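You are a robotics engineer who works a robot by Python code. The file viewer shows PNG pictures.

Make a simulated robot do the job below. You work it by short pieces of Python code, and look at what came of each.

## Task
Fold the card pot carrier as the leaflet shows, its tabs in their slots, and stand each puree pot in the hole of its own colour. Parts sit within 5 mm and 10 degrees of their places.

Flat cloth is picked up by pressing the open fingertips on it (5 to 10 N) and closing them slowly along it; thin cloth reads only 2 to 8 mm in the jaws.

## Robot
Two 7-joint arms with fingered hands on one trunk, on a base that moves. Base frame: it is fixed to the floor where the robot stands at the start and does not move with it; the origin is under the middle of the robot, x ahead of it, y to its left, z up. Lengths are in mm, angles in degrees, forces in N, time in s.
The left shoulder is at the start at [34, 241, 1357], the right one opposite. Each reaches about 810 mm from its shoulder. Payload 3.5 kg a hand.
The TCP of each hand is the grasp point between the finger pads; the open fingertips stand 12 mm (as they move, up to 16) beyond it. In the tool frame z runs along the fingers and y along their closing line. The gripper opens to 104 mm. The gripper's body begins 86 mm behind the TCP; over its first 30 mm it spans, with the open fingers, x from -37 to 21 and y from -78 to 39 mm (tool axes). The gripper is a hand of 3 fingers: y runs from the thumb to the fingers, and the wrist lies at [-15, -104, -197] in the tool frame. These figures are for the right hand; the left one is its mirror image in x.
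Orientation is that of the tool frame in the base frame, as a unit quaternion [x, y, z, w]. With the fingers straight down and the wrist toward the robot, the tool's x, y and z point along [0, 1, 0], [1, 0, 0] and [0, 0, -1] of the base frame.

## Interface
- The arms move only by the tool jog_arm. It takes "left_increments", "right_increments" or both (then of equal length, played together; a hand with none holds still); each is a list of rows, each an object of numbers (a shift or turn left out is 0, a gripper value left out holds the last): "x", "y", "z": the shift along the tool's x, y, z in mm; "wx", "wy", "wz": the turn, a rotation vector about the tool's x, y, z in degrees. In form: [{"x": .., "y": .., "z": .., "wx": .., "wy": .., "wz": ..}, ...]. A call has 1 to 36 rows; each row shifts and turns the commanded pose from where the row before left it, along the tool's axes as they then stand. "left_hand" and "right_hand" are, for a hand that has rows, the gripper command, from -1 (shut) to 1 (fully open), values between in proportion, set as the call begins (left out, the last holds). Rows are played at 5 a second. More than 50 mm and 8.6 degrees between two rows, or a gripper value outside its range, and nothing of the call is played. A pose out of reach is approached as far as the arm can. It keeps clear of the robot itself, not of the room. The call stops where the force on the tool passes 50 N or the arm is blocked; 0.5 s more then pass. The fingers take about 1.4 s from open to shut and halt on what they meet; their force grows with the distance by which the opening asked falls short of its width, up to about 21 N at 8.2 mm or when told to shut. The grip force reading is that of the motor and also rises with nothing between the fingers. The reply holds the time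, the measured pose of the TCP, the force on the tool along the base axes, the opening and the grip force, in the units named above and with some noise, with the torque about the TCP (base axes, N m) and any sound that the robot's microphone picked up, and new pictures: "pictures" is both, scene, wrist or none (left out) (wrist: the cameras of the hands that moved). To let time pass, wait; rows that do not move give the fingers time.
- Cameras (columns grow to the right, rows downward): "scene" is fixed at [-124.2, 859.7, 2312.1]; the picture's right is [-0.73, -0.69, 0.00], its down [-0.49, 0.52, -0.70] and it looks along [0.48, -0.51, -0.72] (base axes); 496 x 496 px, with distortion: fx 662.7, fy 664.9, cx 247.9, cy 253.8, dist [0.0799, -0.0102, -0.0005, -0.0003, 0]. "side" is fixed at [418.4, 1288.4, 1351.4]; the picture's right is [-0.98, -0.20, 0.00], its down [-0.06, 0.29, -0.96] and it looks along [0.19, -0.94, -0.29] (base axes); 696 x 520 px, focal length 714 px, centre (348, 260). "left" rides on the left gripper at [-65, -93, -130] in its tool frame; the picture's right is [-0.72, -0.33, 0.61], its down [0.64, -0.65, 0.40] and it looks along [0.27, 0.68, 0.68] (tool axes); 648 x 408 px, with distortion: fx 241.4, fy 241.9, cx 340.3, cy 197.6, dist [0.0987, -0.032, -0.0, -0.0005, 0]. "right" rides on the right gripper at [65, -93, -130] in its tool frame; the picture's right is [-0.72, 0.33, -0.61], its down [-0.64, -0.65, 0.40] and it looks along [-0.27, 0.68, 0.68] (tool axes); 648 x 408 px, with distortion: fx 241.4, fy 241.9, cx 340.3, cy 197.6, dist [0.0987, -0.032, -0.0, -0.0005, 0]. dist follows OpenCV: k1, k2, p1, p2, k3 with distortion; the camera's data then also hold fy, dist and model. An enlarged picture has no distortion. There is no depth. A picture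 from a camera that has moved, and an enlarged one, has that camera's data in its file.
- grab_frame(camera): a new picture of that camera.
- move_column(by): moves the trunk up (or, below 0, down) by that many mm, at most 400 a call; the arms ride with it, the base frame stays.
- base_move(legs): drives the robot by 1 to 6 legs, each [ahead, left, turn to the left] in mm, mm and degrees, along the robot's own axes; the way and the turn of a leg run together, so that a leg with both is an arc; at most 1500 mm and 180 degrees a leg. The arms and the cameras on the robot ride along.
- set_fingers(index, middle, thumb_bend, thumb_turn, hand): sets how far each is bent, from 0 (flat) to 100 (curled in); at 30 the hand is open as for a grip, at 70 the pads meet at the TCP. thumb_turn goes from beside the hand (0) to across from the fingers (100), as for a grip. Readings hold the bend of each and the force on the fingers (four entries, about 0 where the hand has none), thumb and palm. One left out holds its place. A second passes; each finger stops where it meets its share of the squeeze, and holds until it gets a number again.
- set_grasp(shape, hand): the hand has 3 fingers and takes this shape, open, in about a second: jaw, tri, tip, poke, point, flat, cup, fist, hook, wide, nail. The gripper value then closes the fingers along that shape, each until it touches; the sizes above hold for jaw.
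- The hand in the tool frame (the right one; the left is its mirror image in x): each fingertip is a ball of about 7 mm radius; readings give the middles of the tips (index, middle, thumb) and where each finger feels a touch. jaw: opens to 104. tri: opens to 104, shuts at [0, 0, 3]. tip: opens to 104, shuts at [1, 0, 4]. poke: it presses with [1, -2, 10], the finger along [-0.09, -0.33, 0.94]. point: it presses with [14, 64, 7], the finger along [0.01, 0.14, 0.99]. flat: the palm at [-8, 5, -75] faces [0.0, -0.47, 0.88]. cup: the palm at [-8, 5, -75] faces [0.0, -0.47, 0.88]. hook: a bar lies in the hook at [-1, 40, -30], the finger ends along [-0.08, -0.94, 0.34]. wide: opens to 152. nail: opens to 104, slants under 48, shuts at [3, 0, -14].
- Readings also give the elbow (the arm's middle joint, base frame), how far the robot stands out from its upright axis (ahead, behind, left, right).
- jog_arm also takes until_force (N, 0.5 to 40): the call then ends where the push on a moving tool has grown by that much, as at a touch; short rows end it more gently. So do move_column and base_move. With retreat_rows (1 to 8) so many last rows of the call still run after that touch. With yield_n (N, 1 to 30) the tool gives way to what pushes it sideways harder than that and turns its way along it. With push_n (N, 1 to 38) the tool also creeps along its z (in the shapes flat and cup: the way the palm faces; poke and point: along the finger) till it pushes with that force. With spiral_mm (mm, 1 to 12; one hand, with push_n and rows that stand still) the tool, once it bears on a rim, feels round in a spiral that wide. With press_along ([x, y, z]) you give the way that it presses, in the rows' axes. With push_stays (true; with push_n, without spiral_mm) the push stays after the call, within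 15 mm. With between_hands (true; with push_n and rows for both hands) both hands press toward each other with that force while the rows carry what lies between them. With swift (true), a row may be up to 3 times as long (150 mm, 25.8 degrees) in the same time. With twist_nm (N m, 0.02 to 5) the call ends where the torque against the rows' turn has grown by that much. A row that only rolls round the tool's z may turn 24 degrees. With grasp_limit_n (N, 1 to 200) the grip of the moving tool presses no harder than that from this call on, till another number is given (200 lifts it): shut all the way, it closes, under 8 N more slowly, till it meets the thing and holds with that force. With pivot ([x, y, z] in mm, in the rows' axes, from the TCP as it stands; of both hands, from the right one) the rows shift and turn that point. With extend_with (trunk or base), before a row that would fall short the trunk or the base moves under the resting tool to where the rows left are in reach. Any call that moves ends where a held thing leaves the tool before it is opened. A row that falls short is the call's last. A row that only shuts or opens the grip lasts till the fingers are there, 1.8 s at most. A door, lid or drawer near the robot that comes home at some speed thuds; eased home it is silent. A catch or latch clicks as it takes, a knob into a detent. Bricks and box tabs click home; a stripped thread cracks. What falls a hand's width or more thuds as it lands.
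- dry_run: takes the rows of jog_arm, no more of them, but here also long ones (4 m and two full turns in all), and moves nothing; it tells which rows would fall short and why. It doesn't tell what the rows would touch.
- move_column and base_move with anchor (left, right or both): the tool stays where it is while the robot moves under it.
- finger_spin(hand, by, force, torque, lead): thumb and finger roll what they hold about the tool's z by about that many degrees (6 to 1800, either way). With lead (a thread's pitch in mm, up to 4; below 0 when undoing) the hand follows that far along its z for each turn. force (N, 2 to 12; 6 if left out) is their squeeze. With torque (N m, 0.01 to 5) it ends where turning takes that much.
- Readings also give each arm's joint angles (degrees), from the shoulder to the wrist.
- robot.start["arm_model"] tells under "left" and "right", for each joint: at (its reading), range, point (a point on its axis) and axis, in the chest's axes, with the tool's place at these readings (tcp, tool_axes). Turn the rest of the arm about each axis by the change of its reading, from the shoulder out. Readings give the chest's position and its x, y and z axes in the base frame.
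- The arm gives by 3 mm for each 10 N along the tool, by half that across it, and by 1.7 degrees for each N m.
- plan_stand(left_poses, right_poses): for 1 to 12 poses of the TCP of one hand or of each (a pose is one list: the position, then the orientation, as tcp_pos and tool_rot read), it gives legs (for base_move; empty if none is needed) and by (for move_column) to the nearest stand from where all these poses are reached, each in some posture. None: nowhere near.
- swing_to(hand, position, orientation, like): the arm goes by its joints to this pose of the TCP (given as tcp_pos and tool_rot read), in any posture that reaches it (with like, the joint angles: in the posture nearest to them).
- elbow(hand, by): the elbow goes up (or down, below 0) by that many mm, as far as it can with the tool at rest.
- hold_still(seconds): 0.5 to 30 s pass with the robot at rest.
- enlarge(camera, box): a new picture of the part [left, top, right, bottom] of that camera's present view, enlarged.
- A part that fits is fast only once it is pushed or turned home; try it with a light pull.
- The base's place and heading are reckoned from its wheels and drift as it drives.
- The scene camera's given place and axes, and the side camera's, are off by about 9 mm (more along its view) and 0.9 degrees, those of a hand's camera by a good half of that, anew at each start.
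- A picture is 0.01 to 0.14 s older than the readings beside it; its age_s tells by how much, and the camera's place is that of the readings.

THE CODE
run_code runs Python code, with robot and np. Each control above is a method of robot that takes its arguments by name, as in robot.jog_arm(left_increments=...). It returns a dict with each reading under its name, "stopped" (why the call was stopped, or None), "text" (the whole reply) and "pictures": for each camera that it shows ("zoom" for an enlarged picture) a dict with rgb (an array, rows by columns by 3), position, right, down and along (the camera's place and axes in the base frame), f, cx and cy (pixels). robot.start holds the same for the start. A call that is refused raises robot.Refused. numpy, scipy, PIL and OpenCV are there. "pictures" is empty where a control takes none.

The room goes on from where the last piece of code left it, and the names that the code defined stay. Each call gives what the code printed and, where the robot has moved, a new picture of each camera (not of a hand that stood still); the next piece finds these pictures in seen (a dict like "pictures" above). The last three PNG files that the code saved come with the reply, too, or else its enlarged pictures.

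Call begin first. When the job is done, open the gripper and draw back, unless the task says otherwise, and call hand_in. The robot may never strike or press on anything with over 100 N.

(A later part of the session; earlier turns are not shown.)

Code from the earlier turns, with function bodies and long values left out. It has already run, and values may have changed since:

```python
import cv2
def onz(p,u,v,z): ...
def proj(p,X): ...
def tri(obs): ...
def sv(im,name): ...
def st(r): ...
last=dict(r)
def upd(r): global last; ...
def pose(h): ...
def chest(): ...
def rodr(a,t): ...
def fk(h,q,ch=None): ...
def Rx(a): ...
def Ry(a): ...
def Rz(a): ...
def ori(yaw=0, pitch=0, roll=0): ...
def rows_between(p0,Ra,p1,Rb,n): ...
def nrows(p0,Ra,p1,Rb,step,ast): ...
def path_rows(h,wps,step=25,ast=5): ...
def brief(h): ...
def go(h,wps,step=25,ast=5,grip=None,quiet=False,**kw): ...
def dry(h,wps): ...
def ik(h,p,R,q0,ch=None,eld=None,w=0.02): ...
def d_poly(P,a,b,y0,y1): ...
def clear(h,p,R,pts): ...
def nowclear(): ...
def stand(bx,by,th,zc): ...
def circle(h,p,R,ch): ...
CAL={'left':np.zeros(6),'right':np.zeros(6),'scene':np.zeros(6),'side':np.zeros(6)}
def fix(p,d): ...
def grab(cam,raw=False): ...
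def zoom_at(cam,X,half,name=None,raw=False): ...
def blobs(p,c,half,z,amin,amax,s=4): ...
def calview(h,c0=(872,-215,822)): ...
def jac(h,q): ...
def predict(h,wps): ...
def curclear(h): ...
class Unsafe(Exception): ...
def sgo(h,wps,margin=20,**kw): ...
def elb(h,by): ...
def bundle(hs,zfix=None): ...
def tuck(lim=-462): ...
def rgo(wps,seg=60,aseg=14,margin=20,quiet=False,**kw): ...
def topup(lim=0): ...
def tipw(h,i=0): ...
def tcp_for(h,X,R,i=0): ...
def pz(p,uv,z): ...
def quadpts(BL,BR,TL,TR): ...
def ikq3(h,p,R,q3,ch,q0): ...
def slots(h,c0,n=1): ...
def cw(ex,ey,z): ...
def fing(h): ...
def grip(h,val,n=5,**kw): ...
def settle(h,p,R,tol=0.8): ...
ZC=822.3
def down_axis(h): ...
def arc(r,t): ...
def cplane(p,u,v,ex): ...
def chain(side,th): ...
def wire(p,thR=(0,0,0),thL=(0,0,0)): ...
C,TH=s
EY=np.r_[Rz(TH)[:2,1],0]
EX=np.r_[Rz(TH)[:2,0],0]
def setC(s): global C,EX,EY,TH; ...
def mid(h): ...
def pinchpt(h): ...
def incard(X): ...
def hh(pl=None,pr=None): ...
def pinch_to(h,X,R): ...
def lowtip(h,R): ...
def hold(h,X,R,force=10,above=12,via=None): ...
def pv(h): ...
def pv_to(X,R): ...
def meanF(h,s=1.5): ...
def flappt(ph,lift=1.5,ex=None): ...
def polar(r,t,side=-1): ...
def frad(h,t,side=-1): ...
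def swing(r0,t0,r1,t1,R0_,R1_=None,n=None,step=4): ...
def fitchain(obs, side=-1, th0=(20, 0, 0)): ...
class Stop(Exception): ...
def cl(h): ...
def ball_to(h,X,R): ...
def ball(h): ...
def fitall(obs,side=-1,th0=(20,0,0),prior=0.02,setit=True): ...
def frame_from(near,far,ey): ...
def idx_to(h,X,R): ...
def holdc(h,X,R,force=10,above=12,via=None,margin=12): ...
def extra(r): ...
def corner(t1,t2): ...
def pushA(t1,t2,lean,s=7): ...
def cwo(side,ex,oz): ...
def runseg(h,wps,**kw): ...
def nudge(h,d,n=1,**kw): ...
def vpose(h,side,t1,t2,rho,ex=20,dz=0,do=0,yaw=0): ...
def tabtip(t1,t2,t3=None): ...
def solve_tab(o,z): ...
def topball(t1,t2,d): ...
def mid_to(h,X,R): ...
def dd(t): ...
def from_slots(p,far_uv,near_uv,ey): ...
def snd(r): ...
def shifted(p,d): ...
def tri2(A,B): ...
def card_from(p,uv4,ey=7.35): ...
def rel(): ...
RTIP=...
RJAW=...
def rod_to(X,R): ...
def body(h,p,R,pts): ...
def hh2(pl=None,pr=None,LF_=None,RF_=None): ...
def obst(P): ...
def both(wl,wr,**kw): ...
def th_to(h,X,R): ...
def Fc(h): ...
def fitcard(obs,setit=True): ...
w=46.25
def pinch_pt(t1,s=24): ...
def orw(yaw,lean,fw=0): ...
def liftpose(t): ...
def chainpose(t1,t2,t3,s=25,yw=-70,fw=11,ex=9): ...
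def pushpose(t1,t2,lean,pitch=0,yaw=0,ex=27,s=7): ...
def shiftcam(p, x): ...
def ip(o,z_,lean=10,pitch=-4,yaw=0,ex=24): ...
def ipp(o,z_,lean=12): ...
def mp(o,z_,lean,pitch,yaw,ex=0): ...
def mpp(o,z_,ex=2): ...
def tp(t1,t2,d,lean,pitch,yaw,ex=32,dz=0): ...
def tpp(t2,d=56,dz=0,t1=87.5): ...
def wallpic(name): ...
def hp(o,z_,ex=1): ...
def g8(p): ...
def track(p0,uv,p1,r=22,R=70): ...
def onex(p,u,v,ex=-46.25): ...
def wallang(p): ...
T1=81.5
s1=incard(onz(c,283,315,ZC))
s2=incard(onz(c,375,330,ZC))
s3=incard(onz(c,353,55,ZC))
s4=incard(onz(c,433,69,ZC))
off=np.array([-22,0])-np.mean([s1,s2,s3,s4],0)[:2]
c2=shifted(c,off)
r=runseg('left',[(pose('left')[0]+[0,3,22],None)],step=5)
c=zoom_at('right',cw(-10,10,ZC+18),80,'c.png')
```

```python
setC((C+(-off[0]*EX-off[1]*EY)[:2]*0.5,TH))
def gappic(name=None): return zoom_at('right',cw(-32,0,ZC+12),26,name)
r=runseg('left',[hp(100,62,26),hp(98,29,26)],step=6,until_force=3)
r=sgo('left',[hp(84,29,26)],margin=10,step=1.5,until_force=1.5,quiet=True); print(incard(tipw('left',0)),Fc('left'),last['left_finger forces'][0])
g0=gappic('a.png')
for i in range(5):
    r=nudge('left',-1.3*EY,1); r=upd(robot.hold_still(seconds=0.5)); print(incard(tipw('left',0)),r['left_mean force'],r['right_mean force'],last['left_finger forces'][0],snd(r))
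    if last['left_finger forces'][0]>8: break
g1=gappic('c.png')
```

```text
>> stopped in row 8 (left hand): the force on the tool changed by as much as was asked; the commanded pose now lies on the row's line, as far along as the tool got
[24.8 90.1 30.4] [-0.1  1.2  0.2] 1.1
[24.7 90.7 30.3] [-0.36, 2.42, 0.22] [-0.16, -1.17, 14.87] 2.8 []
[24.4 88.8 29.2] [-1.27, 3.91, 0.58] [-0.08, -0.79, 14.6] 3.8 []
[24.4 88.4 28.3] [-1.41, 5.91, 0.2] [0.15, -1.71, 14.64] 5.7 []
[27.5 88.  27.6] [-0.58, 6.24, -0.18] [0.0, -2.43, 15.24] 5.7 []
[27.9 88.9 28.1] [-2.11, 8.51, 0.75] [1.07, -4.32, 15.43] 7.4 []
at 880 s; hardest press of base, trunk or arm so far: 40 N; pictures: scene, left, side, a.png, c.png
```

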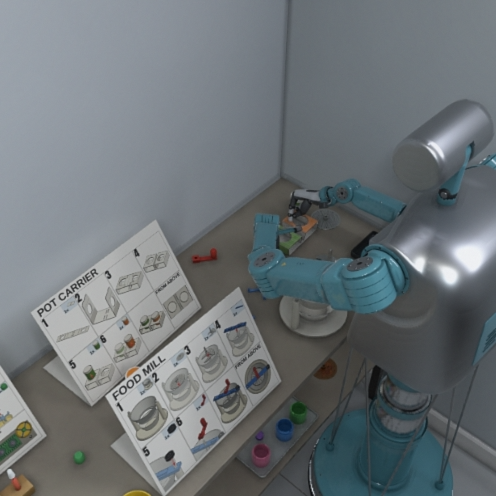

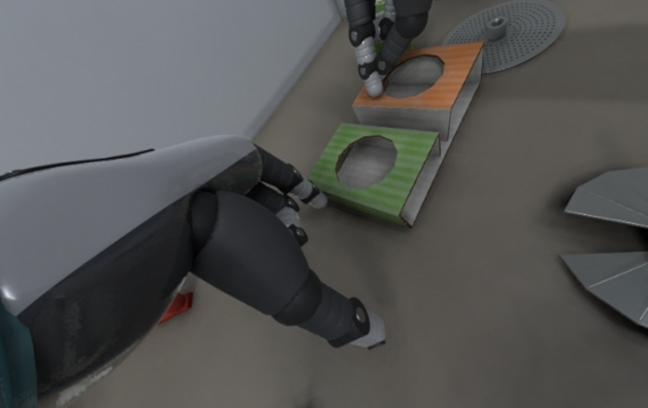

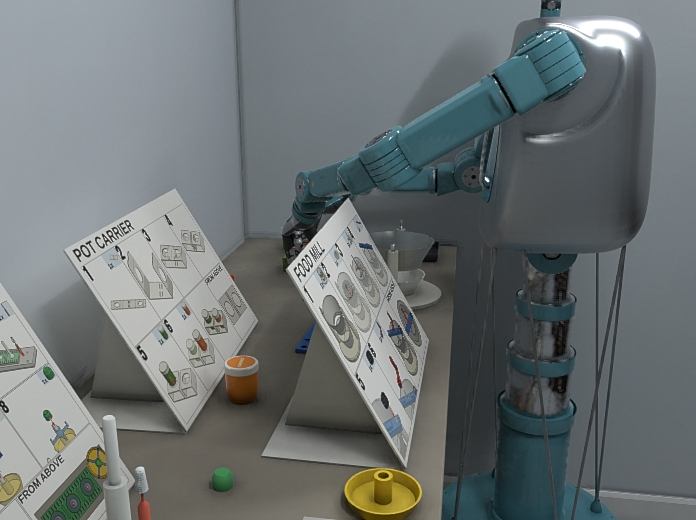

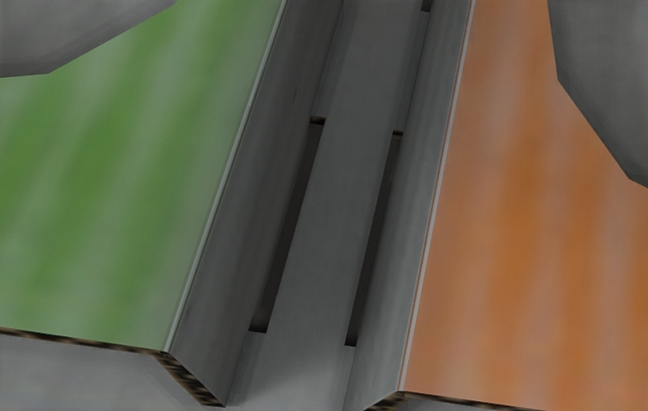

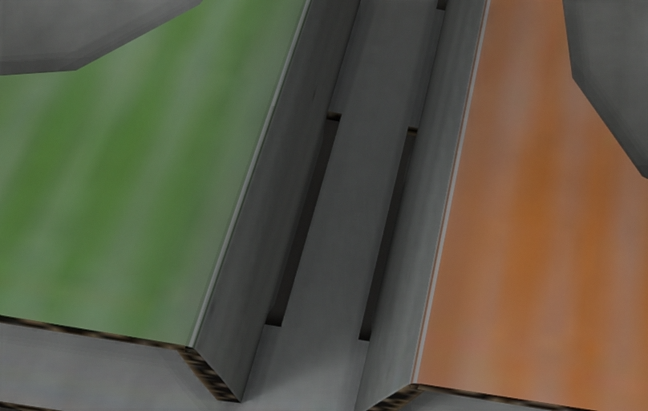

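```python
def leans(p,gtop,otop,sl):
    W=[incard(onz(p,u,v,ZC)) for u,v in sl]; off=np.array([-35,0])-np.mean(W,0)[:2]; q=shifted(p,off)
    g=incard(onz(q,*gtop,ZC+35.3)); o=incard(onz(q,*otop,ZC+35.3)); print('top edges',g,o,'offset from square',round(g[1]-6.85,1),round(-o[1]-6.85,1),'card off',off.round(1))
leans(g0,(166,352),(402,391),[(267,334),(345,345)]); leans(g1,(191,346),(417,383),[(282,326),(359,339)])
for i in range(4):
    r=nudge('left',-1.3*EY,1); r=upd(robot.hold_still(seconds=0.5)); print(incard(tipw('left',0)),r['left_mean force'],r['right_mean force'],last['left_finger forces'][0],snd(r))
    if last['left_finger forces'][0]>12: break
g2=gappic('c.png')
```

```text
top edges [-46.6  12.2  35.3] [-46.6 -10.9  35.3] offset from square 5.4 4.1 card off [-0.5 -0.7]
top edges [-46.6  11.4  35.3] [-46.6 -10.7  35.3] offset from square 4.6 3.8 card off [-0.5  0.9]
[27.4 87.5 27.5] [-1.52, 7.6, -0.22] [0.28, -4.48, 15.97] 8.0 []
[27.8 87.4 28.3] [-1.62, 9.44, 1.36] [1.1, -5.24, 15.72] 9.4 []
[26.  85.5 29.1] [-1.47, 11.25, 1.01] [0.92, -5.23, 16.06] 11.1 []
[26.8 84.  28.5] [-1.46, 11.05, 0.1] [0.32, -6.45, 15.81] 11.3 []
at 885 s; hardest press of base, trunk or arm so far: 40 N; pictures: scene, side, c.png
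```

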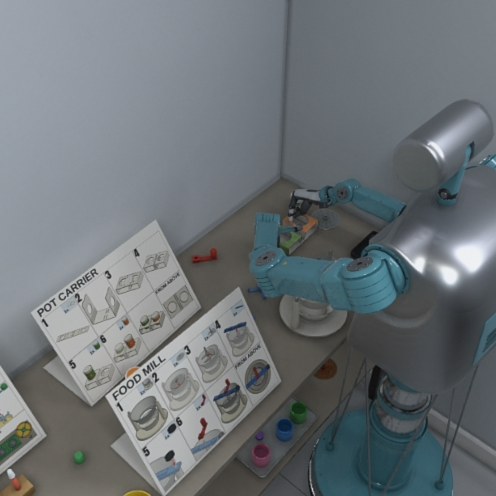

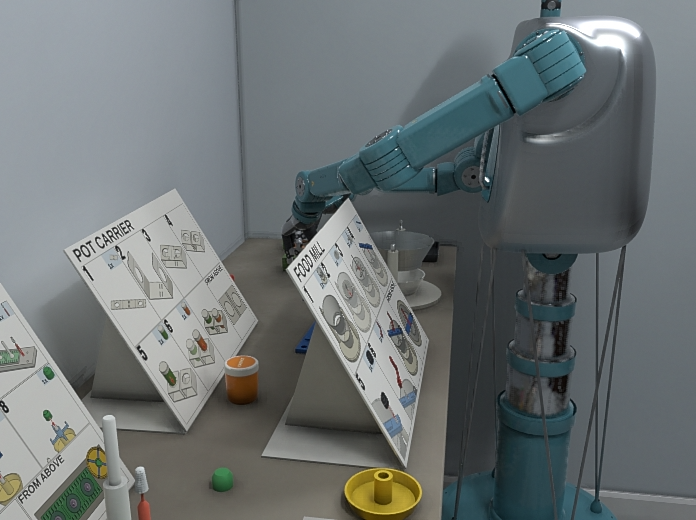

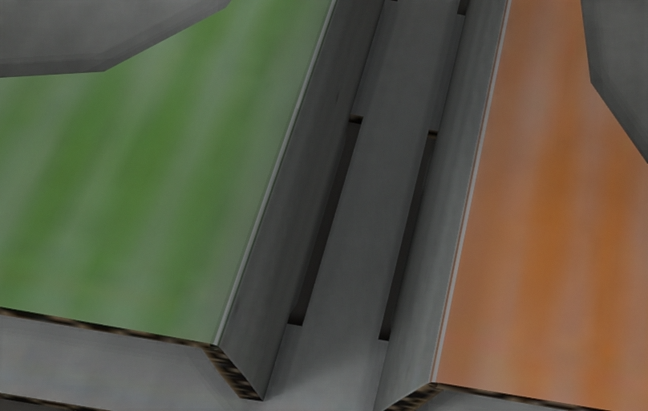

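```python
leans(g2,(216,345),(436,383),[(303,326),(378,340)])
r=runseg('left',[hp(100,32,26),hp(104,75,20)],step=5); print(snd(r))
g3=gappic('a.png')
tuck(-460)
r=runseg('right',[(pose('right')[0]+[0,-2,20],None)],step=5); print(snd(r))
g4=gappic('b.png')
c=zoom_at('right',cw(0,0,ZC+18),95,'c.png')
```

```text
top edges [-46.5  11.2  35.3] [-46.7 -10.6  35.3] offset from square 4.4 3.8 card off [-1.8  3. ]
[]
[]
at 890 s; hardest press of base, trunk or arm so far: 40 N; pictures: scene, right, left, side, a.png, b.png, c.png
```

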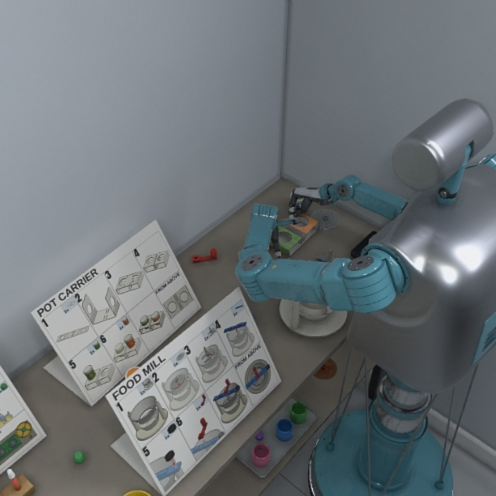

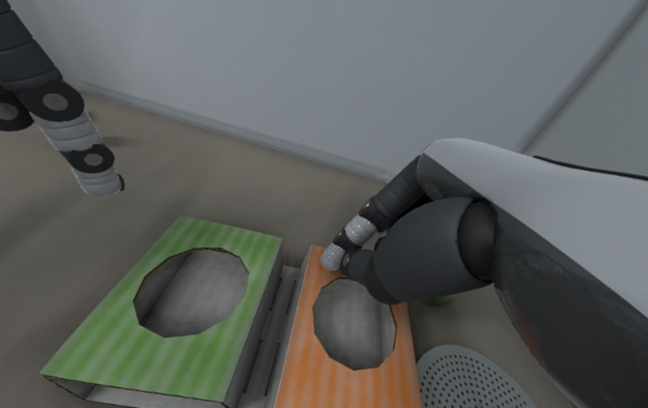

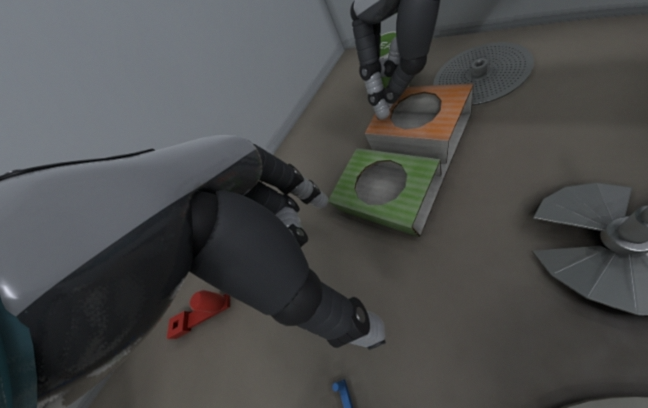

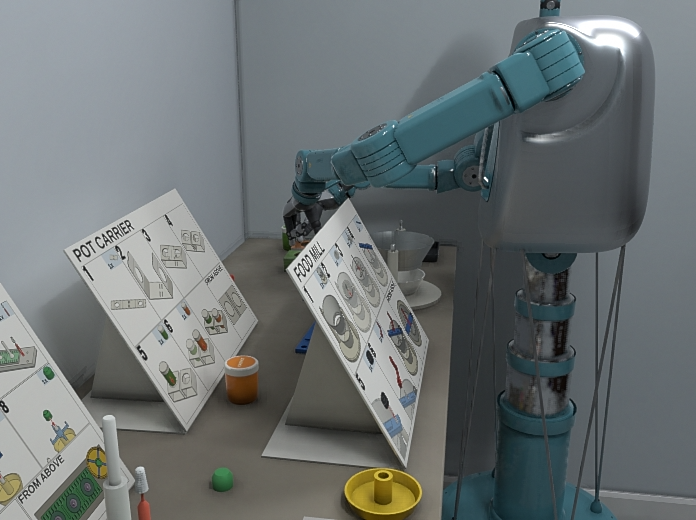

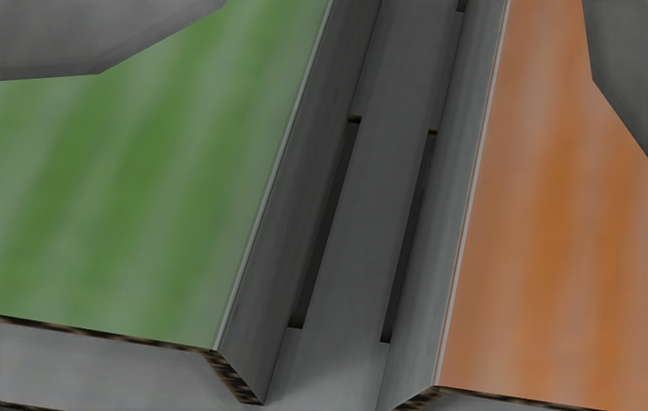

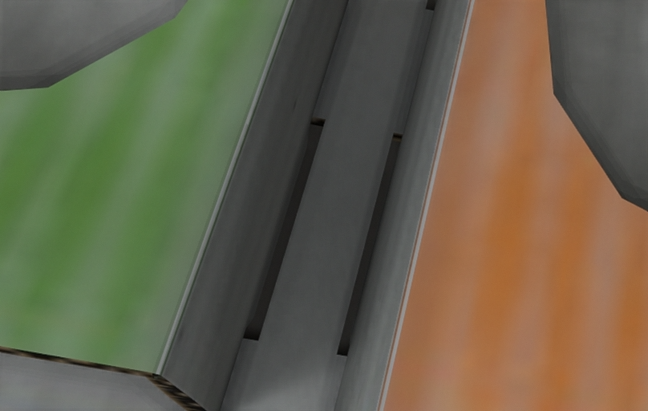

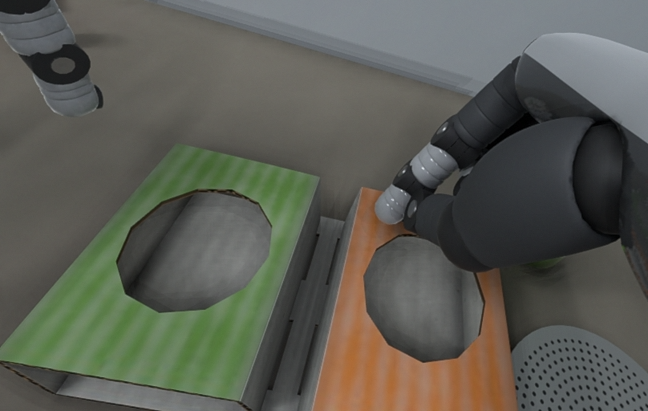

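```python
brief('right'); print(incard(tipw('right',2)))
setC((C+(1.8*EX-3.0*EY)[:2],TH))
rgo([(pose('right')[0]+[0,0,22],None),(cw(-45,-45,ZC+85),ori(TH,14,10))],margin=15,step=10,ast=3)
print(incard(grab('right')['position']))
c=zoom_at('right',cw(-46,0,ZC+18),62,'c.png')
a=zoom_at('right',cw(-46,45,ZC+18),32,'a.png')
b=zoom_at('right',cw(-46,-45,ZC+18),32,'b.png')
```

```text
R t 889.9 p [875.0, -384.6, 875.0] F [-0.1, -0.3, 0.5] w 0.0 ff 12.2 el [455.2, -502.2, 1050.1] q [26.8, 11.8, -14.8, 70.0, 32.5, -39.5, 15.7] 
[ 28.9 -36.7  50.3]
R t 896.3 p [805.2, -410.6, 909.1] F [0.0, -0.1, 0.4] w 0.0 ff 12.0 el [389.1, -512.1, 1014.4] q [13.1, 13.9, -10.7, 99.7, 17.6, -54.4, 10.3] 
    {'millleaf': 432, 'potleaf': 459, 'mill': 108, 'wallR': 20, 'wallB': 251, 'imp': 109}
[-160.     4.7  193.3]
at 897 s; hardest press of base, trunk or arm so far: 40 N; pictures: scene, right, side, c.png, a.png, b.png
```

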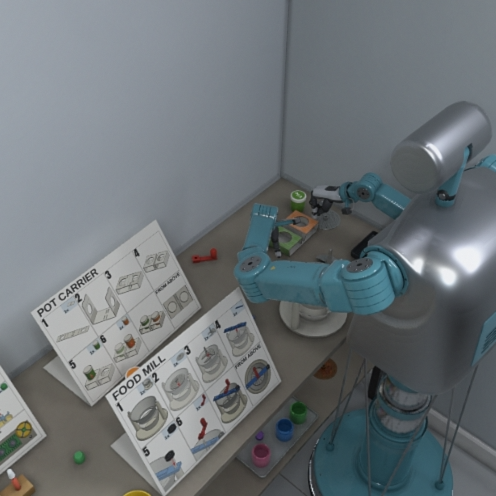

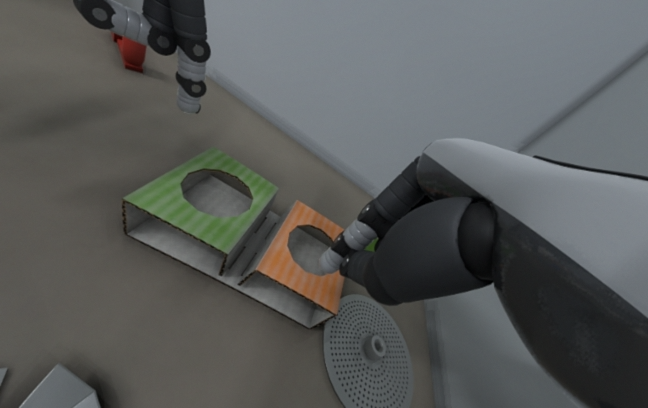

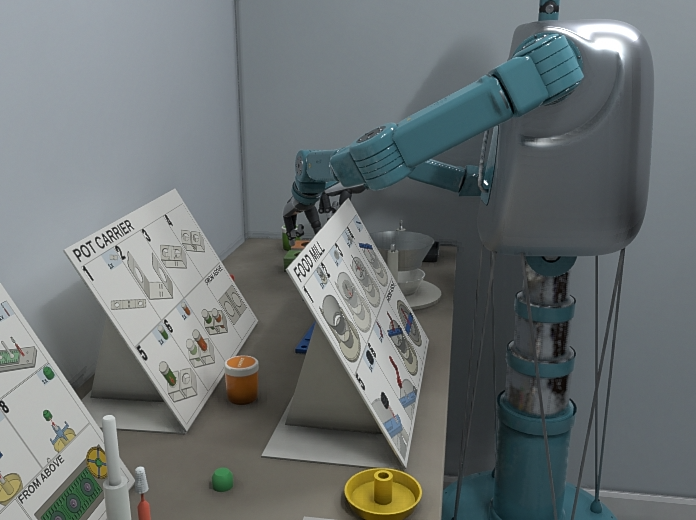

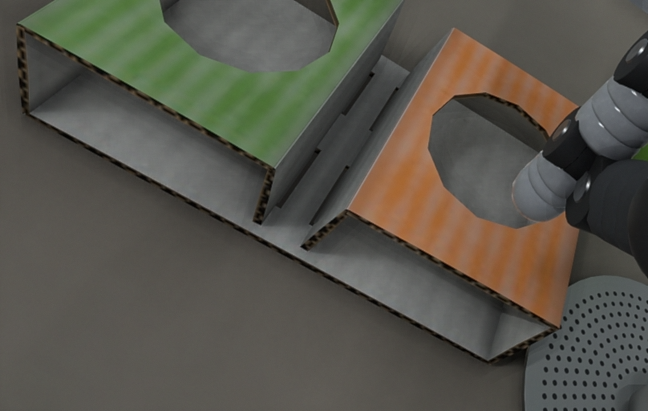

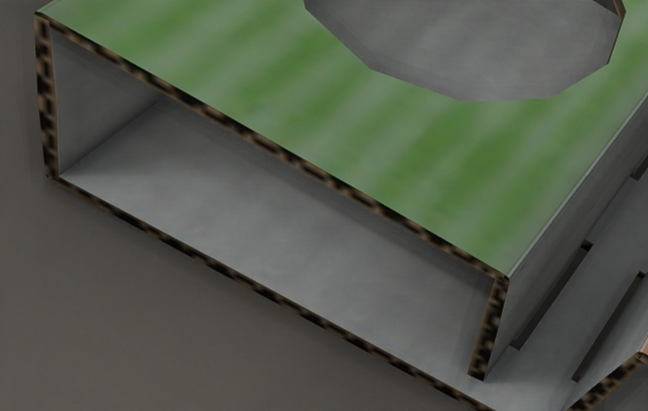

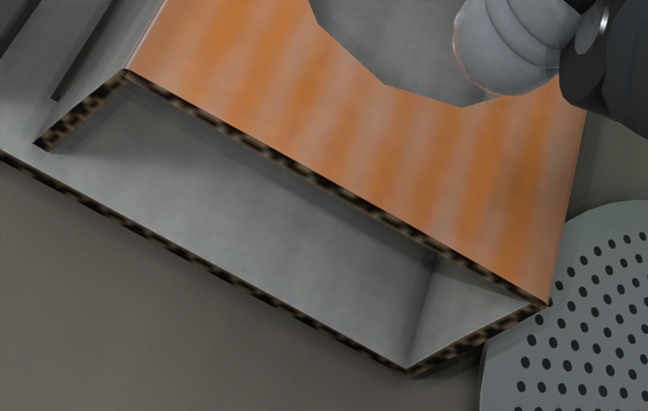

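```python
x=fitcard([(a,60,177,(-w,77.5)),(b,406,369,(-w,-77.5)),(a,518,350,(-35,4.95)),(a,594,245,(-9,4.95)),(a,572,379,(-35,-4.95)),(b,51,98,(-35,-4.95))])
def endface(ps,ex=-46.25,s=5.5):
    ys=np.arange(92,-92,-1/s); zs=np.arange(44,-8,-1/s); Y,Z=np.meshgrid(ys,zs)
    P=cw(ex,0,ZC)[None]+Y.ravel()[:,None]*EY+Z.ravel()[:,None]*np.array([0,0,1.])
    out=np.zeros(Y.shape+(3,),np.uint8)
    for p in ps:
        uv=proj(p,P).astype(np.float32); H,W=p['rgb'].shape[:2]
        ok=((uv[:,0]>0)&(uv[:,0]<W-1)&(uv[:,1]>0)&(uv[:,1]<H-1)).reshape(Y.shape)
        im=cv2.remap(np.ascontiguousarray(p['rgb']).astype(np.uint8),uv[:,0].reshape(Y.shape),uv[:,1].reshape(Y.shape),cv2.INTER_CUBIC); out[ok]=im[ok]
    out=np.clip(out.astype(float)*1.6,0,255).astype(np.uint8)
    for y in (77.5,-77.5,8.35,-8.35): c_=int(round((92-y)*s)); cv2.line(out,(c_,0),(c_,out.shape[0]),(255,255,0),1)
    for z_ in (0,34): r_=int(round((44-z_)*s)); cv2.line(out,(0,r_),(out.shape[1],r_),(0,255,255),1)
    return out
sv(endface([a,b]),'a.png')
print('green wall',onex(a,60,177),onex(a,51,24),'top inner',onex(a,492,277),'outer',onex(a,36,13),onex(a,509,277))
print('orange wall',onex(b,406,369),onex(b,531,304),'top inner',onex(b,129,80),'outer',onex(b,548,305),onex(b,127,68))
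```

```text
card [ 841.3 -358.3    4.9] rms 0.8
green wall [-46.3  75.5   0.1] [-46.2  80.4  32.1] top inner [-46.3  13.5  31. ] outer [-46.2  82.6  32.6] [-46.3  11.4  33. ]
orange wall [-46.3 -75.6   0. ] [-46.3 -79.7  31.3] top inner [-46.3 -11.8  31. ] outer [-46.3 -81.6  33.1] [-46.3 -10.6  33.1]
at 897 s; hardest press of base, trunk or arm so far: 40 N; pictures: a.png
```

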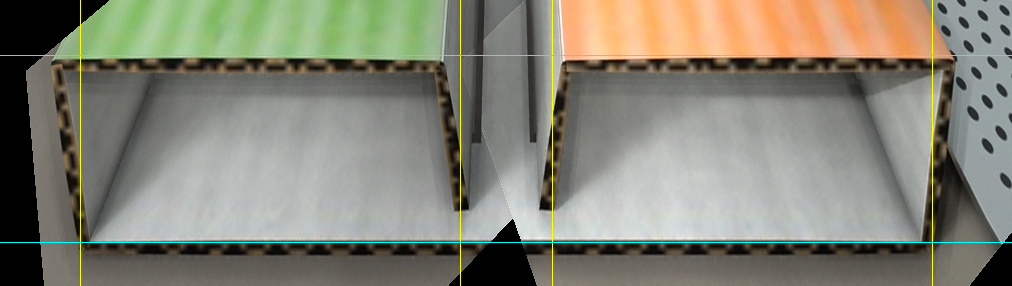

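```python
tuck(-450)
r=grip('left',-1,7,grasp_limit_n=8)
RD=ori(-25,-3,-10)
hole=cw(0,46.6,ZC+33)
wp=[ball_to('left',hole+[0,0,35],RD),ball_to('left',hole+[0,0,-4],RD)]
print([hh2(pl=x,LF_=[(-a_,b_,c_,d_) for a_,b_,c_,d_ in RTIP]) for x in wp])
r=sgo('left',wp[:1],margin=12,step=10,ast=3,until_force=3)
r=sgo('left',wp[1:],margin=12,step=4,until_force=2.5)
a=zoom_at('right',cw(0,40,ZC+30),60,'a.png')
if not r['stopped']:
    r=sgo('left',[ball_to('left',np.array([840,hole[1]+95+16,hole[2]-4]),RD)],margin=12,step=5,until_force=3)
    r=sgo('left',[ball_to('left',np.array([840,hole[1]+95+6,hole[2]-3]),RD),ball_to('left',np.array([840,hole[1]+95+4,hole[2]+50]),RD)],margin=12,step=6)
c=zoom_at('right',np.array([840,-262,ZC+18]),100,'c.png')
```

```text
L t 904.9 p [813.1, -228.8, 907.1] F [0.5, 0.0, -0.4] w 0.0 ff 8.3 el [596.5, 77.6, 1162.2] q [63.9, 14.5, -80.5, 68.9, 58.1, -47.1, 30.4] 
   tips [[-2.0, 2.1, 3.6], [8.7, -2.1, -57.7], [-0.6, -6.1, 2.5]] ff [0.0, 0.0, 0.1, 0.0, 0.0, 0.1] bend [70.0, 100.0, 70.0, 100.0] w 0.0
[(43, (5, 5)), (44, (5, 5))]
L t 909.0 p [839.0, -313.4, 893.6] F [-0.2, 0.4, -0.3] w 0.0 ff 8.2 el [593.6, -31.0, 1167.5] q [65.4, -6.1, -82.7, 43.3, 52.0, -42.7, 36.7] 
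   elbow forecast [ 591.3  -29.9 1165.3] min clear millleaf 86
L t 911.3 p [840.2, -309.7, 853.4] F [0.1, -0.4, 0.6] w 0.0 ff 7.4 el [577.1, -60.4, 1157.7] q [61.9, -12.1, -81.0, 28.3, 55.5, -34.8, 26.7] 
   elbow forecast [ 576.6  -61.2 1157.4] min clear mill 73
L t 916.4 p [843.5, -203.8, 852.9] F [0.5, 0.1, 0.2] w 0.0 ff 8.4 el [589.9, 63.6, 1150.6] q [62.1, 11.5, -85.4, 56.5, 54.2, -37.4, 34.0] 
   elbow forecast [ 586.1   64.5 1143.5] min clear millleaf 24
L t 919.1 p [842.6, -212.5, 909.8] F [0.0, 0.2, -0.3] w 0.0 ff 7.3 el [595.9, 78.5, 1170.1] q [66.1, 14.5, -82.9, 66.3, 53.6, -45.6, 38.3] 
   elbow forecast [ 600.    76.9 1171.1] min clear millleaf 33
at 919 s; hardest press of base, trunk or arm so far: 40 N; pictures: scene, left, side, a.png, c.png
```

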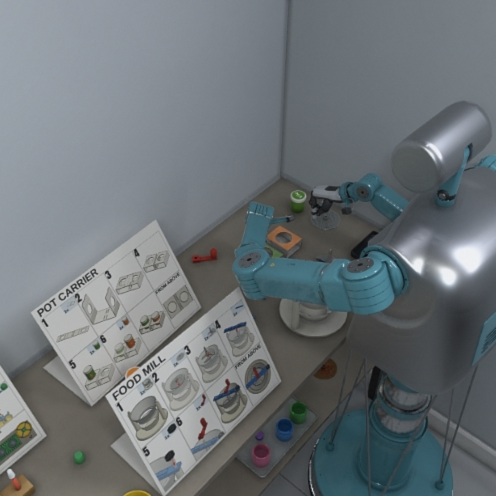

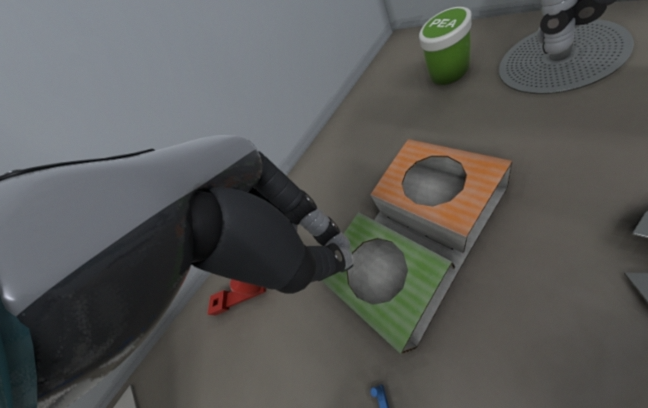

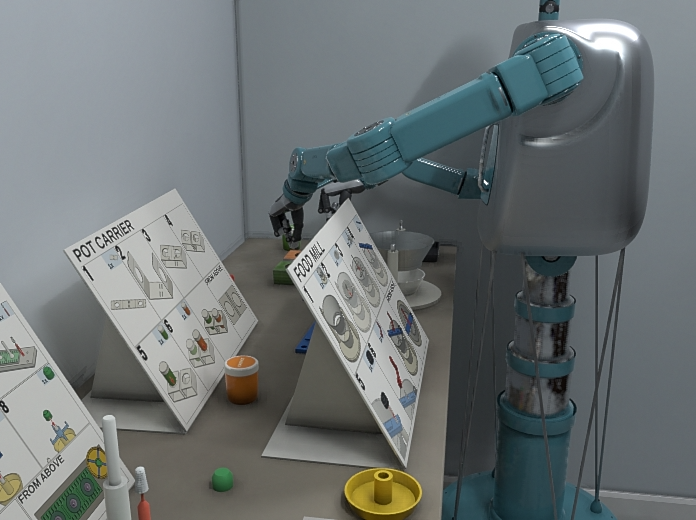

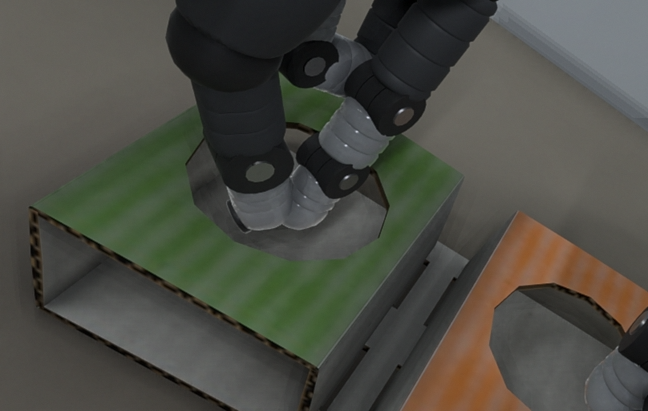

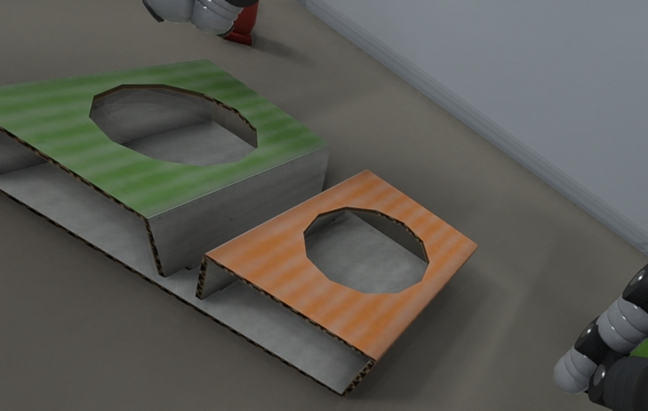

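```python
gl=fix(seen['left'],CAL['left'])
C[:]=[840,-262]
ZTOP=33.0
fitcard([(gl,408,140,(w,-81.6,ZTOP)),(gl,511,160,(-w,-81.6,ZTOP)),(gl,467,238,(-w,-10.6,ZTOP)),(gl,371,193,(w,-10.6,ZTOP)),(gl,359,213,(w,11.4,ZTOP)),(gl,454,263,(-w,11.4,ZTOP)),(gl,403,349,(-w,82.6,ZTOP))],False)
fitcard([(c,478,244,(w,-81.6,ZTOP)),(c,376,361,(-w,-81.6,ZTOP)),(c,205,253,(-w,-10.6,ZTOP)),(c,368,170,(w,-10.6,ZTOP)),(c,330,147,(w,11.4,ZTOP)),(c,148,218,(-w,11.4,ZTOP)),(c,205,59,(w,82.6,ZTOP))])
for yaw in (-75,-88):
  for lean in (0,-8):
    for fw in (8,16):
        R=orw(yaw,lean,fw); wp=[(cw(0,0,ZC+80),R),(cw(0,0,ZC+28),R)]
        w_,err,el,q=predict('left',wp); print('L',yaw,lean,fw,w_['millleaf'],w_['mill'],round(err,1),q.round())
for yaw in (75,88):
  for lean in (0,-8):
    for fw in (0,10):
        R=orw(yaw,lean,fw); wp=[(cw(0,-20,ZC+90),orw(40,lean,fw)),(cw(0,0,ZC+80),R),(cw(0,0,ZC+28),R)]
        w_,err,el,q=predict('right',wp); print('R',yaw,lean,fw,w_['wallR'],w_['mill'],w_['imp'],round(err,1),q.round(),el.round())
```

```text
card [ 836.  -264.2    2.2] rms 1.01
card [ 833.8 -264.     2.1] rms 0.81
L -75 0 8 34 5 0.0 [ 62.   0. -84.  40.  86. -34. -45.]
L -75 0 16 33 -9 0.0 [ 65.   5. -96.  52.  73. -23. -26.]
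L -75 -8 8 31 1 0.0 [ 59.   3. -78.  42.  96. -31. -57.]
L -75 -8 16 29 -12 0.0 [ 62.   8. -94.  52.  90. -16. -41.]
L -88 0 8 34 20 0.1 [ 63. -10. -74.  18.  98. -45. -78.]
L -88 0 16 34 4 0.0 [ 62.   1. -85.  42.  89. -34. -61.]
L -88 -8 8 32 19 0.0 [ 60.  -5. -69.  22. 104. -44. -86.]
L -88 -8 16 30 3 0.0 [ 59.   4. -80.  43.  99. -31. -74.]
R 75 0 0 39 85 90 0.0 [ 54.  -3. -28.  29.  57. -64. -76.] [ 565. -424. 1134.]
R 75 0 10 40 61 64 0.0 [ 44.   5. -34.  51.  57. -58. -70.] [ 530. -458. 1091.]
R 75 -8 0 41 76 98 0.0 [ 55.  -4. -31.  31.  48. -65. -68.] [ 564. -413. 1135.]
R 75 -8 10 42 52 73 0.0 [ 45.   3. -37.  52.  47. -61. -63.] [ 533. -447. 1094.]
R 88 0 0 39 85 96 16.1 [ 57.  -3. -30.  24.  61. -69. -88.] [ 585. -402. 1174.]
R 88 0 10 40 61 79 0.0 [ 51.   1. -35.  38.  63. -64. -87.] [ 554. -442. 1118.]
R 88 -8 0 41 76 99 56.6 [ 66. -11. -30.   6.  54. -65. -90.] [ 568. -410. 1141.]
R 88 -8 10 42 52 86 0.0 [ 52.  -0. -38.  40.  54. -65. -80.] [ 556. -431. 1121.]
at 919 s; hardest press of base, trunk or arm so far: 40 N; pictures: none, as the robot has not moved
```

```python
setC((np.array([834.9,-264.1]),2.15))
r=sgo('left',[((835,-140,935),ori(-12,-3,-3))],margin=12,step=10,ast=3)
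r=upd(robot.set_grasp(shape='jaw',hand='right')); grip('right',0.15,5,grasp_limit_n=4)
RQ=orw(83,0,8)
rgo([(cw(-10,-60,ZC+95),orw(20,3,10)),(cw(0,-15,ZC+90),orw(60,0,8)),(cw(0,0,ZC+75),RQ)],margin=15,step=12,ast=5)
print(hh2(LF_=[(-a_,b_,c_,d_) for a_,b_,c_,d_ in RTIP],RF_=RJAW))
tuck(-455)
r=sgo('right',[(cw(0,0,ZC+31.5),RQ)],margin=15,step=5,until_force=2.5); print([incard(tipw('right',i)) for i in range(3)])
a=zoom_at('left',cw(-20,0,ZC+20),70,'a.png'); c=zoom_at('right',cw(-20,0,ZC+20),70,'c.png')
```

```text
L t 923.1 p [835.3, -140.3, 933.5] F [-0.2, 0.7, -0.4] w 0.0 ff 8.1 el [590.9, 132.5, 1182.6] q [67.7, 24.9, -83.6, 83.6, 40.6, -59.8, 58.1] 
   elbow forecast [ 591.1  131.7 1181.5] min clear millleaf 40
R t 925.9 p [805.9, -410.2, 907.0] F [-0.1, -0.1, -0.1] w 59.5 ff 0.1 el [389.3, -487.1, 1011.0] q [12.4, 9.1, -6.0, 99.5, 17.1, -55.9, 4.2] 
   tips [[5.9, 36.8, 4.4], [-10.7, 36.8, 3.8], [-0.5, -38.2, 3.0]] ff [0.1, 0.0, 0.1, 0.0, 0.1, 0.0] bend [47.0, 47.0, 47.0, 100.0] w 59.5
R t 937.5 p [834.2, -264.3, 898.4] F [0.0, 0.6, 0.6] w 59.5 ff 0.1 el [544.1, -438.2, 1105.3] q [47.3, 0.5, -23.3, 52.6, 50.1, -74.3, -75.3] 
    {'millleaf': 379, 'potleaf': 307, 'mill': 118, 'wallR': 86, 'wallB': 196, 'imp': 119}
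(46, (8, 12))
R t 939.6 p [834.9, -264.8, 853.8] F [-0.1, -0.1, -0.1] w 59.5 ff 0.1 el [548.4, -429.5, 1107.4] q [48.2, -1.5, -22.9, 40.9, 51.0, -67.2, -83.2] 
   elbow forecast [ 547.1 -429.9 1110.1] min clear imp 81
[array([-1. , 35.7, 27.2]), array([15.4, 34.5, 29.6]), array([ -3.7, -38.7,  28.2])]
at 940 s; hardest press of base, trunk or arm so far: 40 N; pictures: scene, right, left, side, a.png, c.png
```

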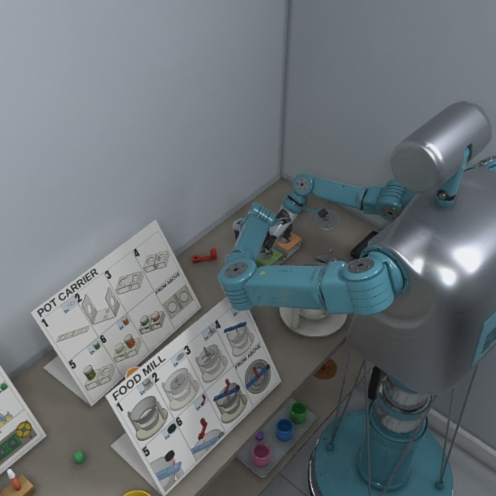

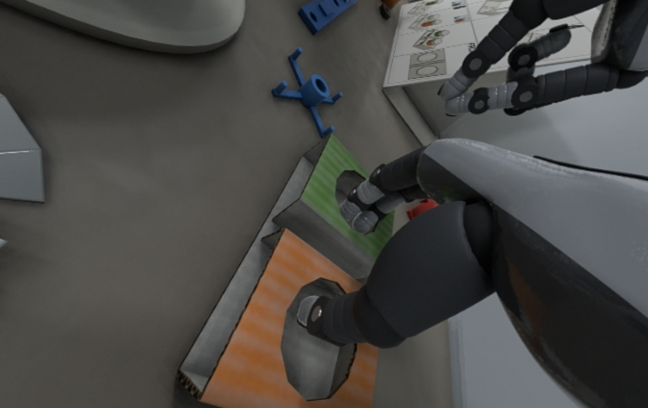

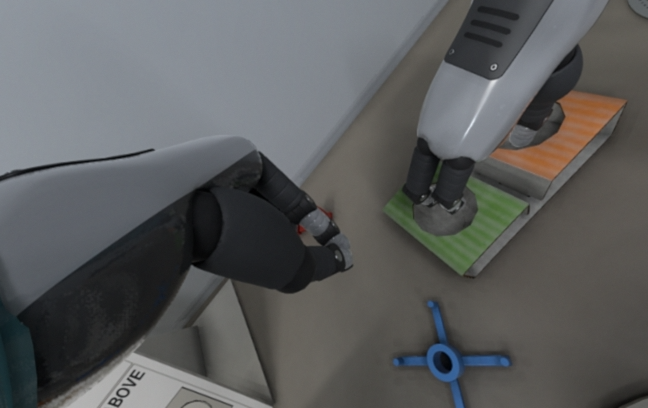

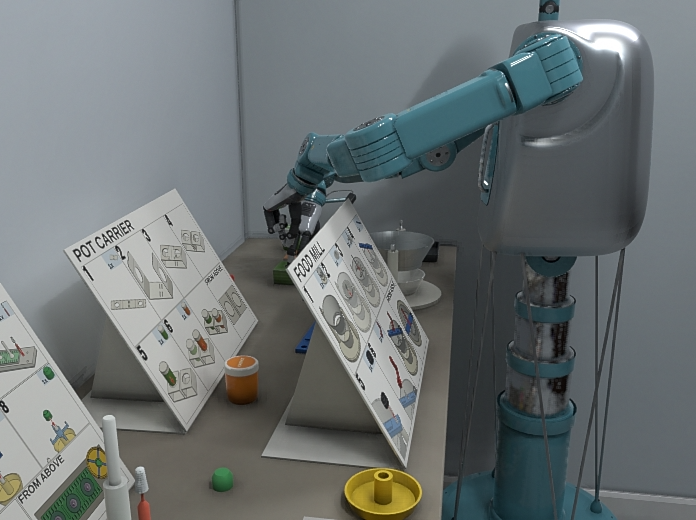

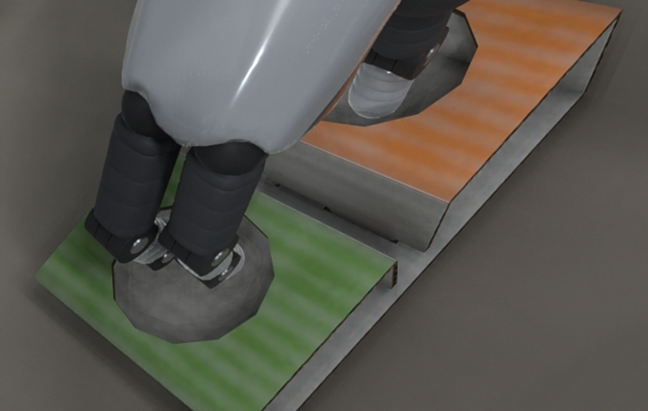

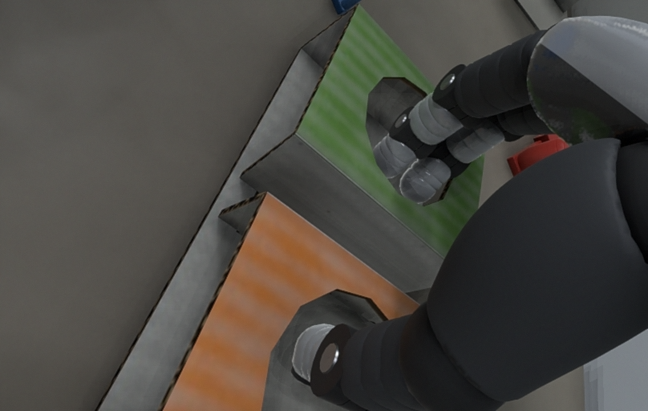

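```python
r=nudge('right',-2.5*EX,1)
r=grip('right',-0.38,7,grasp_limit_n=4); print(snd(r),Fc('right')); W0=last['right_width']
def gp(name): return zoom_at('right',cw(-40,0,ZC+20),28,name)
h0=gp('a.png')
for lim in (9,14,21):
    r=grip('right',(W0-10)/52-1,5,grasp_limit_n=lim); print(lim,snd(r),Fc('right'))
h1_=gp('b.png')
r=grip('right',(W0-10)/52-1,4,grasp_limit_n=2); print(snd(r))
h2_=gp('c.png')
```

```text
R t 942.5 p [831.7, -265.2, 852.7] F [0.8, -0.7, 0.4] w 28.8 ff 0.5 el [544.0, -433.0, 1104.0] q [47.6, -1.3, -23.0, 42.0, 50.8, -67.3, -82.7] 
   tips [[6.3, 20.5, 3.6], [-10.8, 22.9, 3.6], [0.6, -21.5, 2.7]] ff [0.9, 0.3, 0.0, 0.0, 0.9, 0.0] bend [59.0, 59.0, 59.0, 100.0] w 28.8
[] [ 0.8 -0.7  0.4]
R t 943.9 p [831.7, -265.2, 852.7] F [0.1, -0.4, 0.2] w 25.6 ff 8.8 el [544.0, -433.0, 1104.0] q [47.6, -1.3, -23.0, 42.0, 50.8, -67.3, -82.7] 
   tips [[6.1, 18.3, 2.5], [-11.0, 17.3, 2.7], [-0.1, -17.1, 2.1]] ff [5.5, 1.6, 0.0, 0.1, 7.1, 0.0] bend [62.0, 62.0, 60.0, 100.0] w 25.6
9 [] [ 0.1 -0.4  0.2]
R t 945.0 p [831.7, -265.2, 852.7] F [0.2, -0.4, -0.6] w 23.9 ff 13.0 el [544.0, -433.0, 1104.0] q [47.6, -1.3, -23.0, 42.0, 50.8, -67.3, -82.7] 
   tips [[4.8, 16.9, 2.4], [-11.1, 16.7, 3.0], [-0.1, -17.1, 2.1]] ff [9.2, 3.1, 0.0, 0.0, 12.4, 0.0] bend [63.0, 62.0, 60.0, 100.0] w 23.9
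14 [] [ 0.2 -0.4 -0.6]
R t 946.1 p [831.7, -265.2, 852.7] F [0.1, -0.3, 0.2] w 23.9 ff 13.0 el [544.0, -433.0, 1104.0] q [47.6, -1.3, -23.0, 42.0, 50.8, -67.3, -82.7] 
   tips [[4.8, 16.9, 2.4], [-11.1, 16.7, 3.0], [-0.1, -17.1, 2.1]] ff [9.1, 3.2, 0.0, 0.0, 12.3, 0.0] bend [63.0, 63.0, 61.0, 100.0] w 23.9
21 [] [ 0.1 -0.3  0.2]
R t 947.4 p [831.7, -265.2, 852.7] F [0.8, 0.5, -0.3] w 24.4 ff 2.5 el [544.0, -433.0, 1104.0] q [47.6, -1.3, -23.0, 42.0, 50.8, -67.3, -82.7] 
   tips [[6.6, 18.7, 2.8], [-10.7, 18.0, 3.7], [0.1, -18.8, 2.7]] ff [1.7, 0.2, 0.1, 0.0, 1.9, 0.1] bend [62.0, 61.0, 61.0, 100.0] w 24.4
[]
at 947 s; hardest press of base, trunk or arm so far: 40 N; pictures: scene, right, side, a.png, b.png, c.png
```

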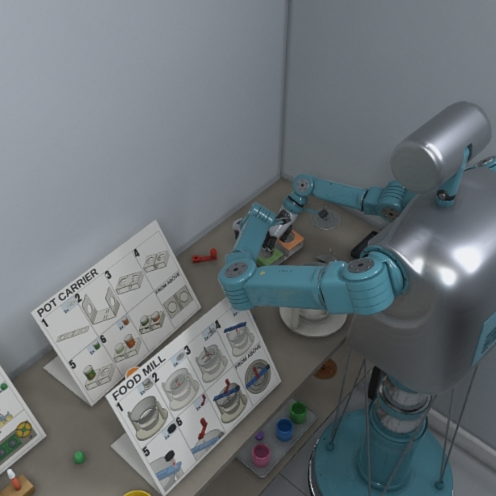

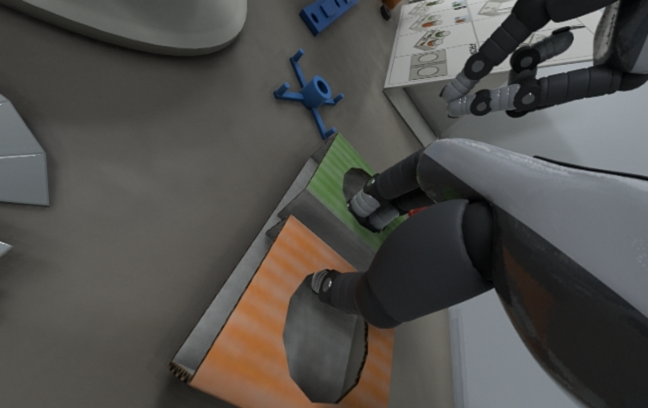

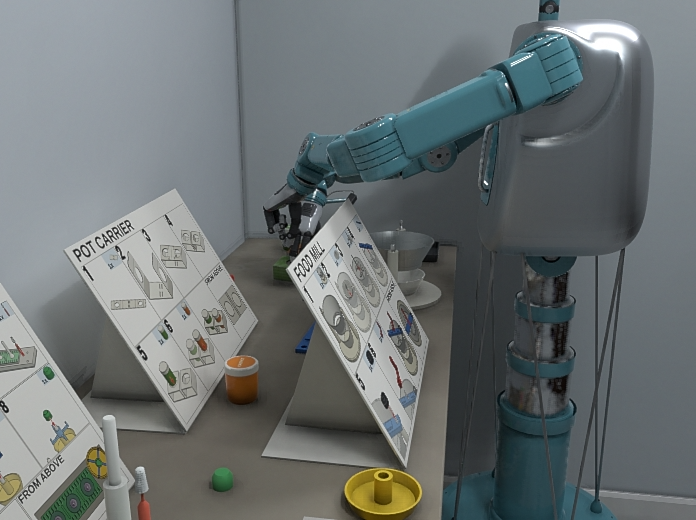

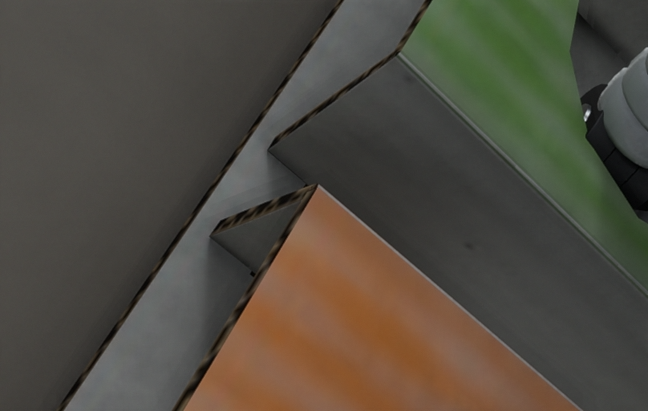

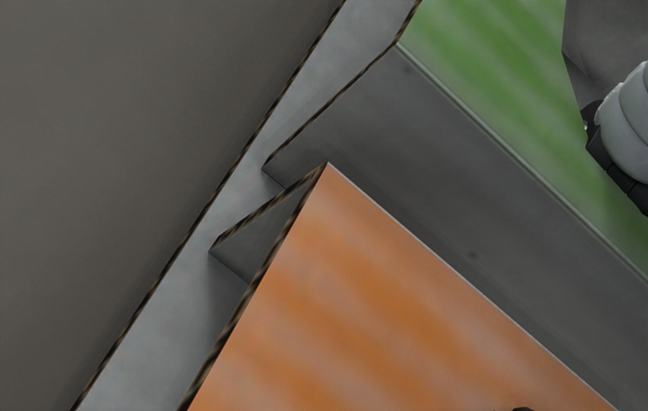

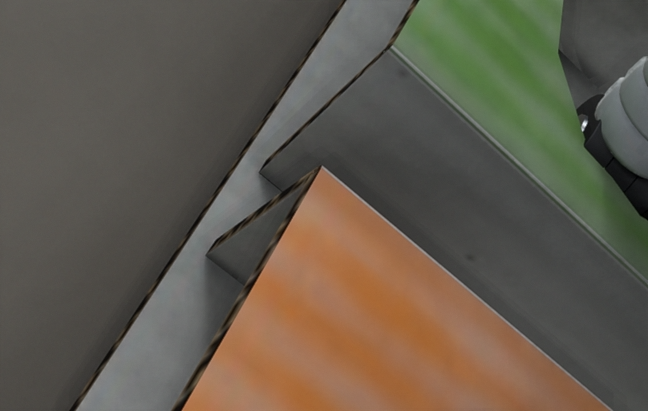

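```python
r=grip('right',14.5/52-1,7,grasp_limit_n=21); print(snd(r),Fc('right'))
r=upd(robot.hold_still(seconds=3)); print(snd(r)); fing('right')
h1_=gp('b.png')
r=grip('right',0.1,6,grasp_limit_n=10); print(snd(r))
h2_=gp('c.png')
```

```text
R t 949.1 p [831.7, -265.2, 852.7] F [-0.8, -0.6, 0.9] w 21.5 ff 18.4 el [544.0, -433.0, 1104.0] q [47.6, -1.3, -23.0, 42.0, 50.8, -67.3, -82.7] 
   tips [[5.6, 15.4, 3.6], [-10.1, 16.3, 3.7], [-0.2, -14.5, 2.1]] ff [10.9, 4.8, 0.0, 0.0, 15.9, 0.1] bend [65.0, 64.0, 62.0, 100.0] w 21.5
[] [-0.8 -0.6  0.9]
[]
   tips [[5.6, 15.4, 3.6], [-10.1, 16.3, 3.7], [-0.2, -14.5, 2.1]] ff [11.4, 4.4, 0.0, 0.0, 15.7, 0.0] bend [65.0, 64.0, 63.0, 100.0] w 21.3
R t 954.7 p [831.7, -265.2, 852.7] F [0.5, 0.1, 0.1] w 56.1 ff 0.1 el [544.0, -433.0, 1104.0] q [47.6, -1.3, -23.0, 42.0, 50.8, -67.3, -82.7] 
   tips [[6.1, 35.7, 4.1], [-11.1, 34.6, 4.1], [0.3, -35.4, 2.8]] ff [0.0, 0.0, 0.0, 0.0, 0.0, 0.1] bend [48.0, 48.0, 48.0, 100.0] w 56.1
[]
at 955 s; hardest press of base, trunk or arm so far: 40 N; pictures: scene, right, side, b.png, c.png
```

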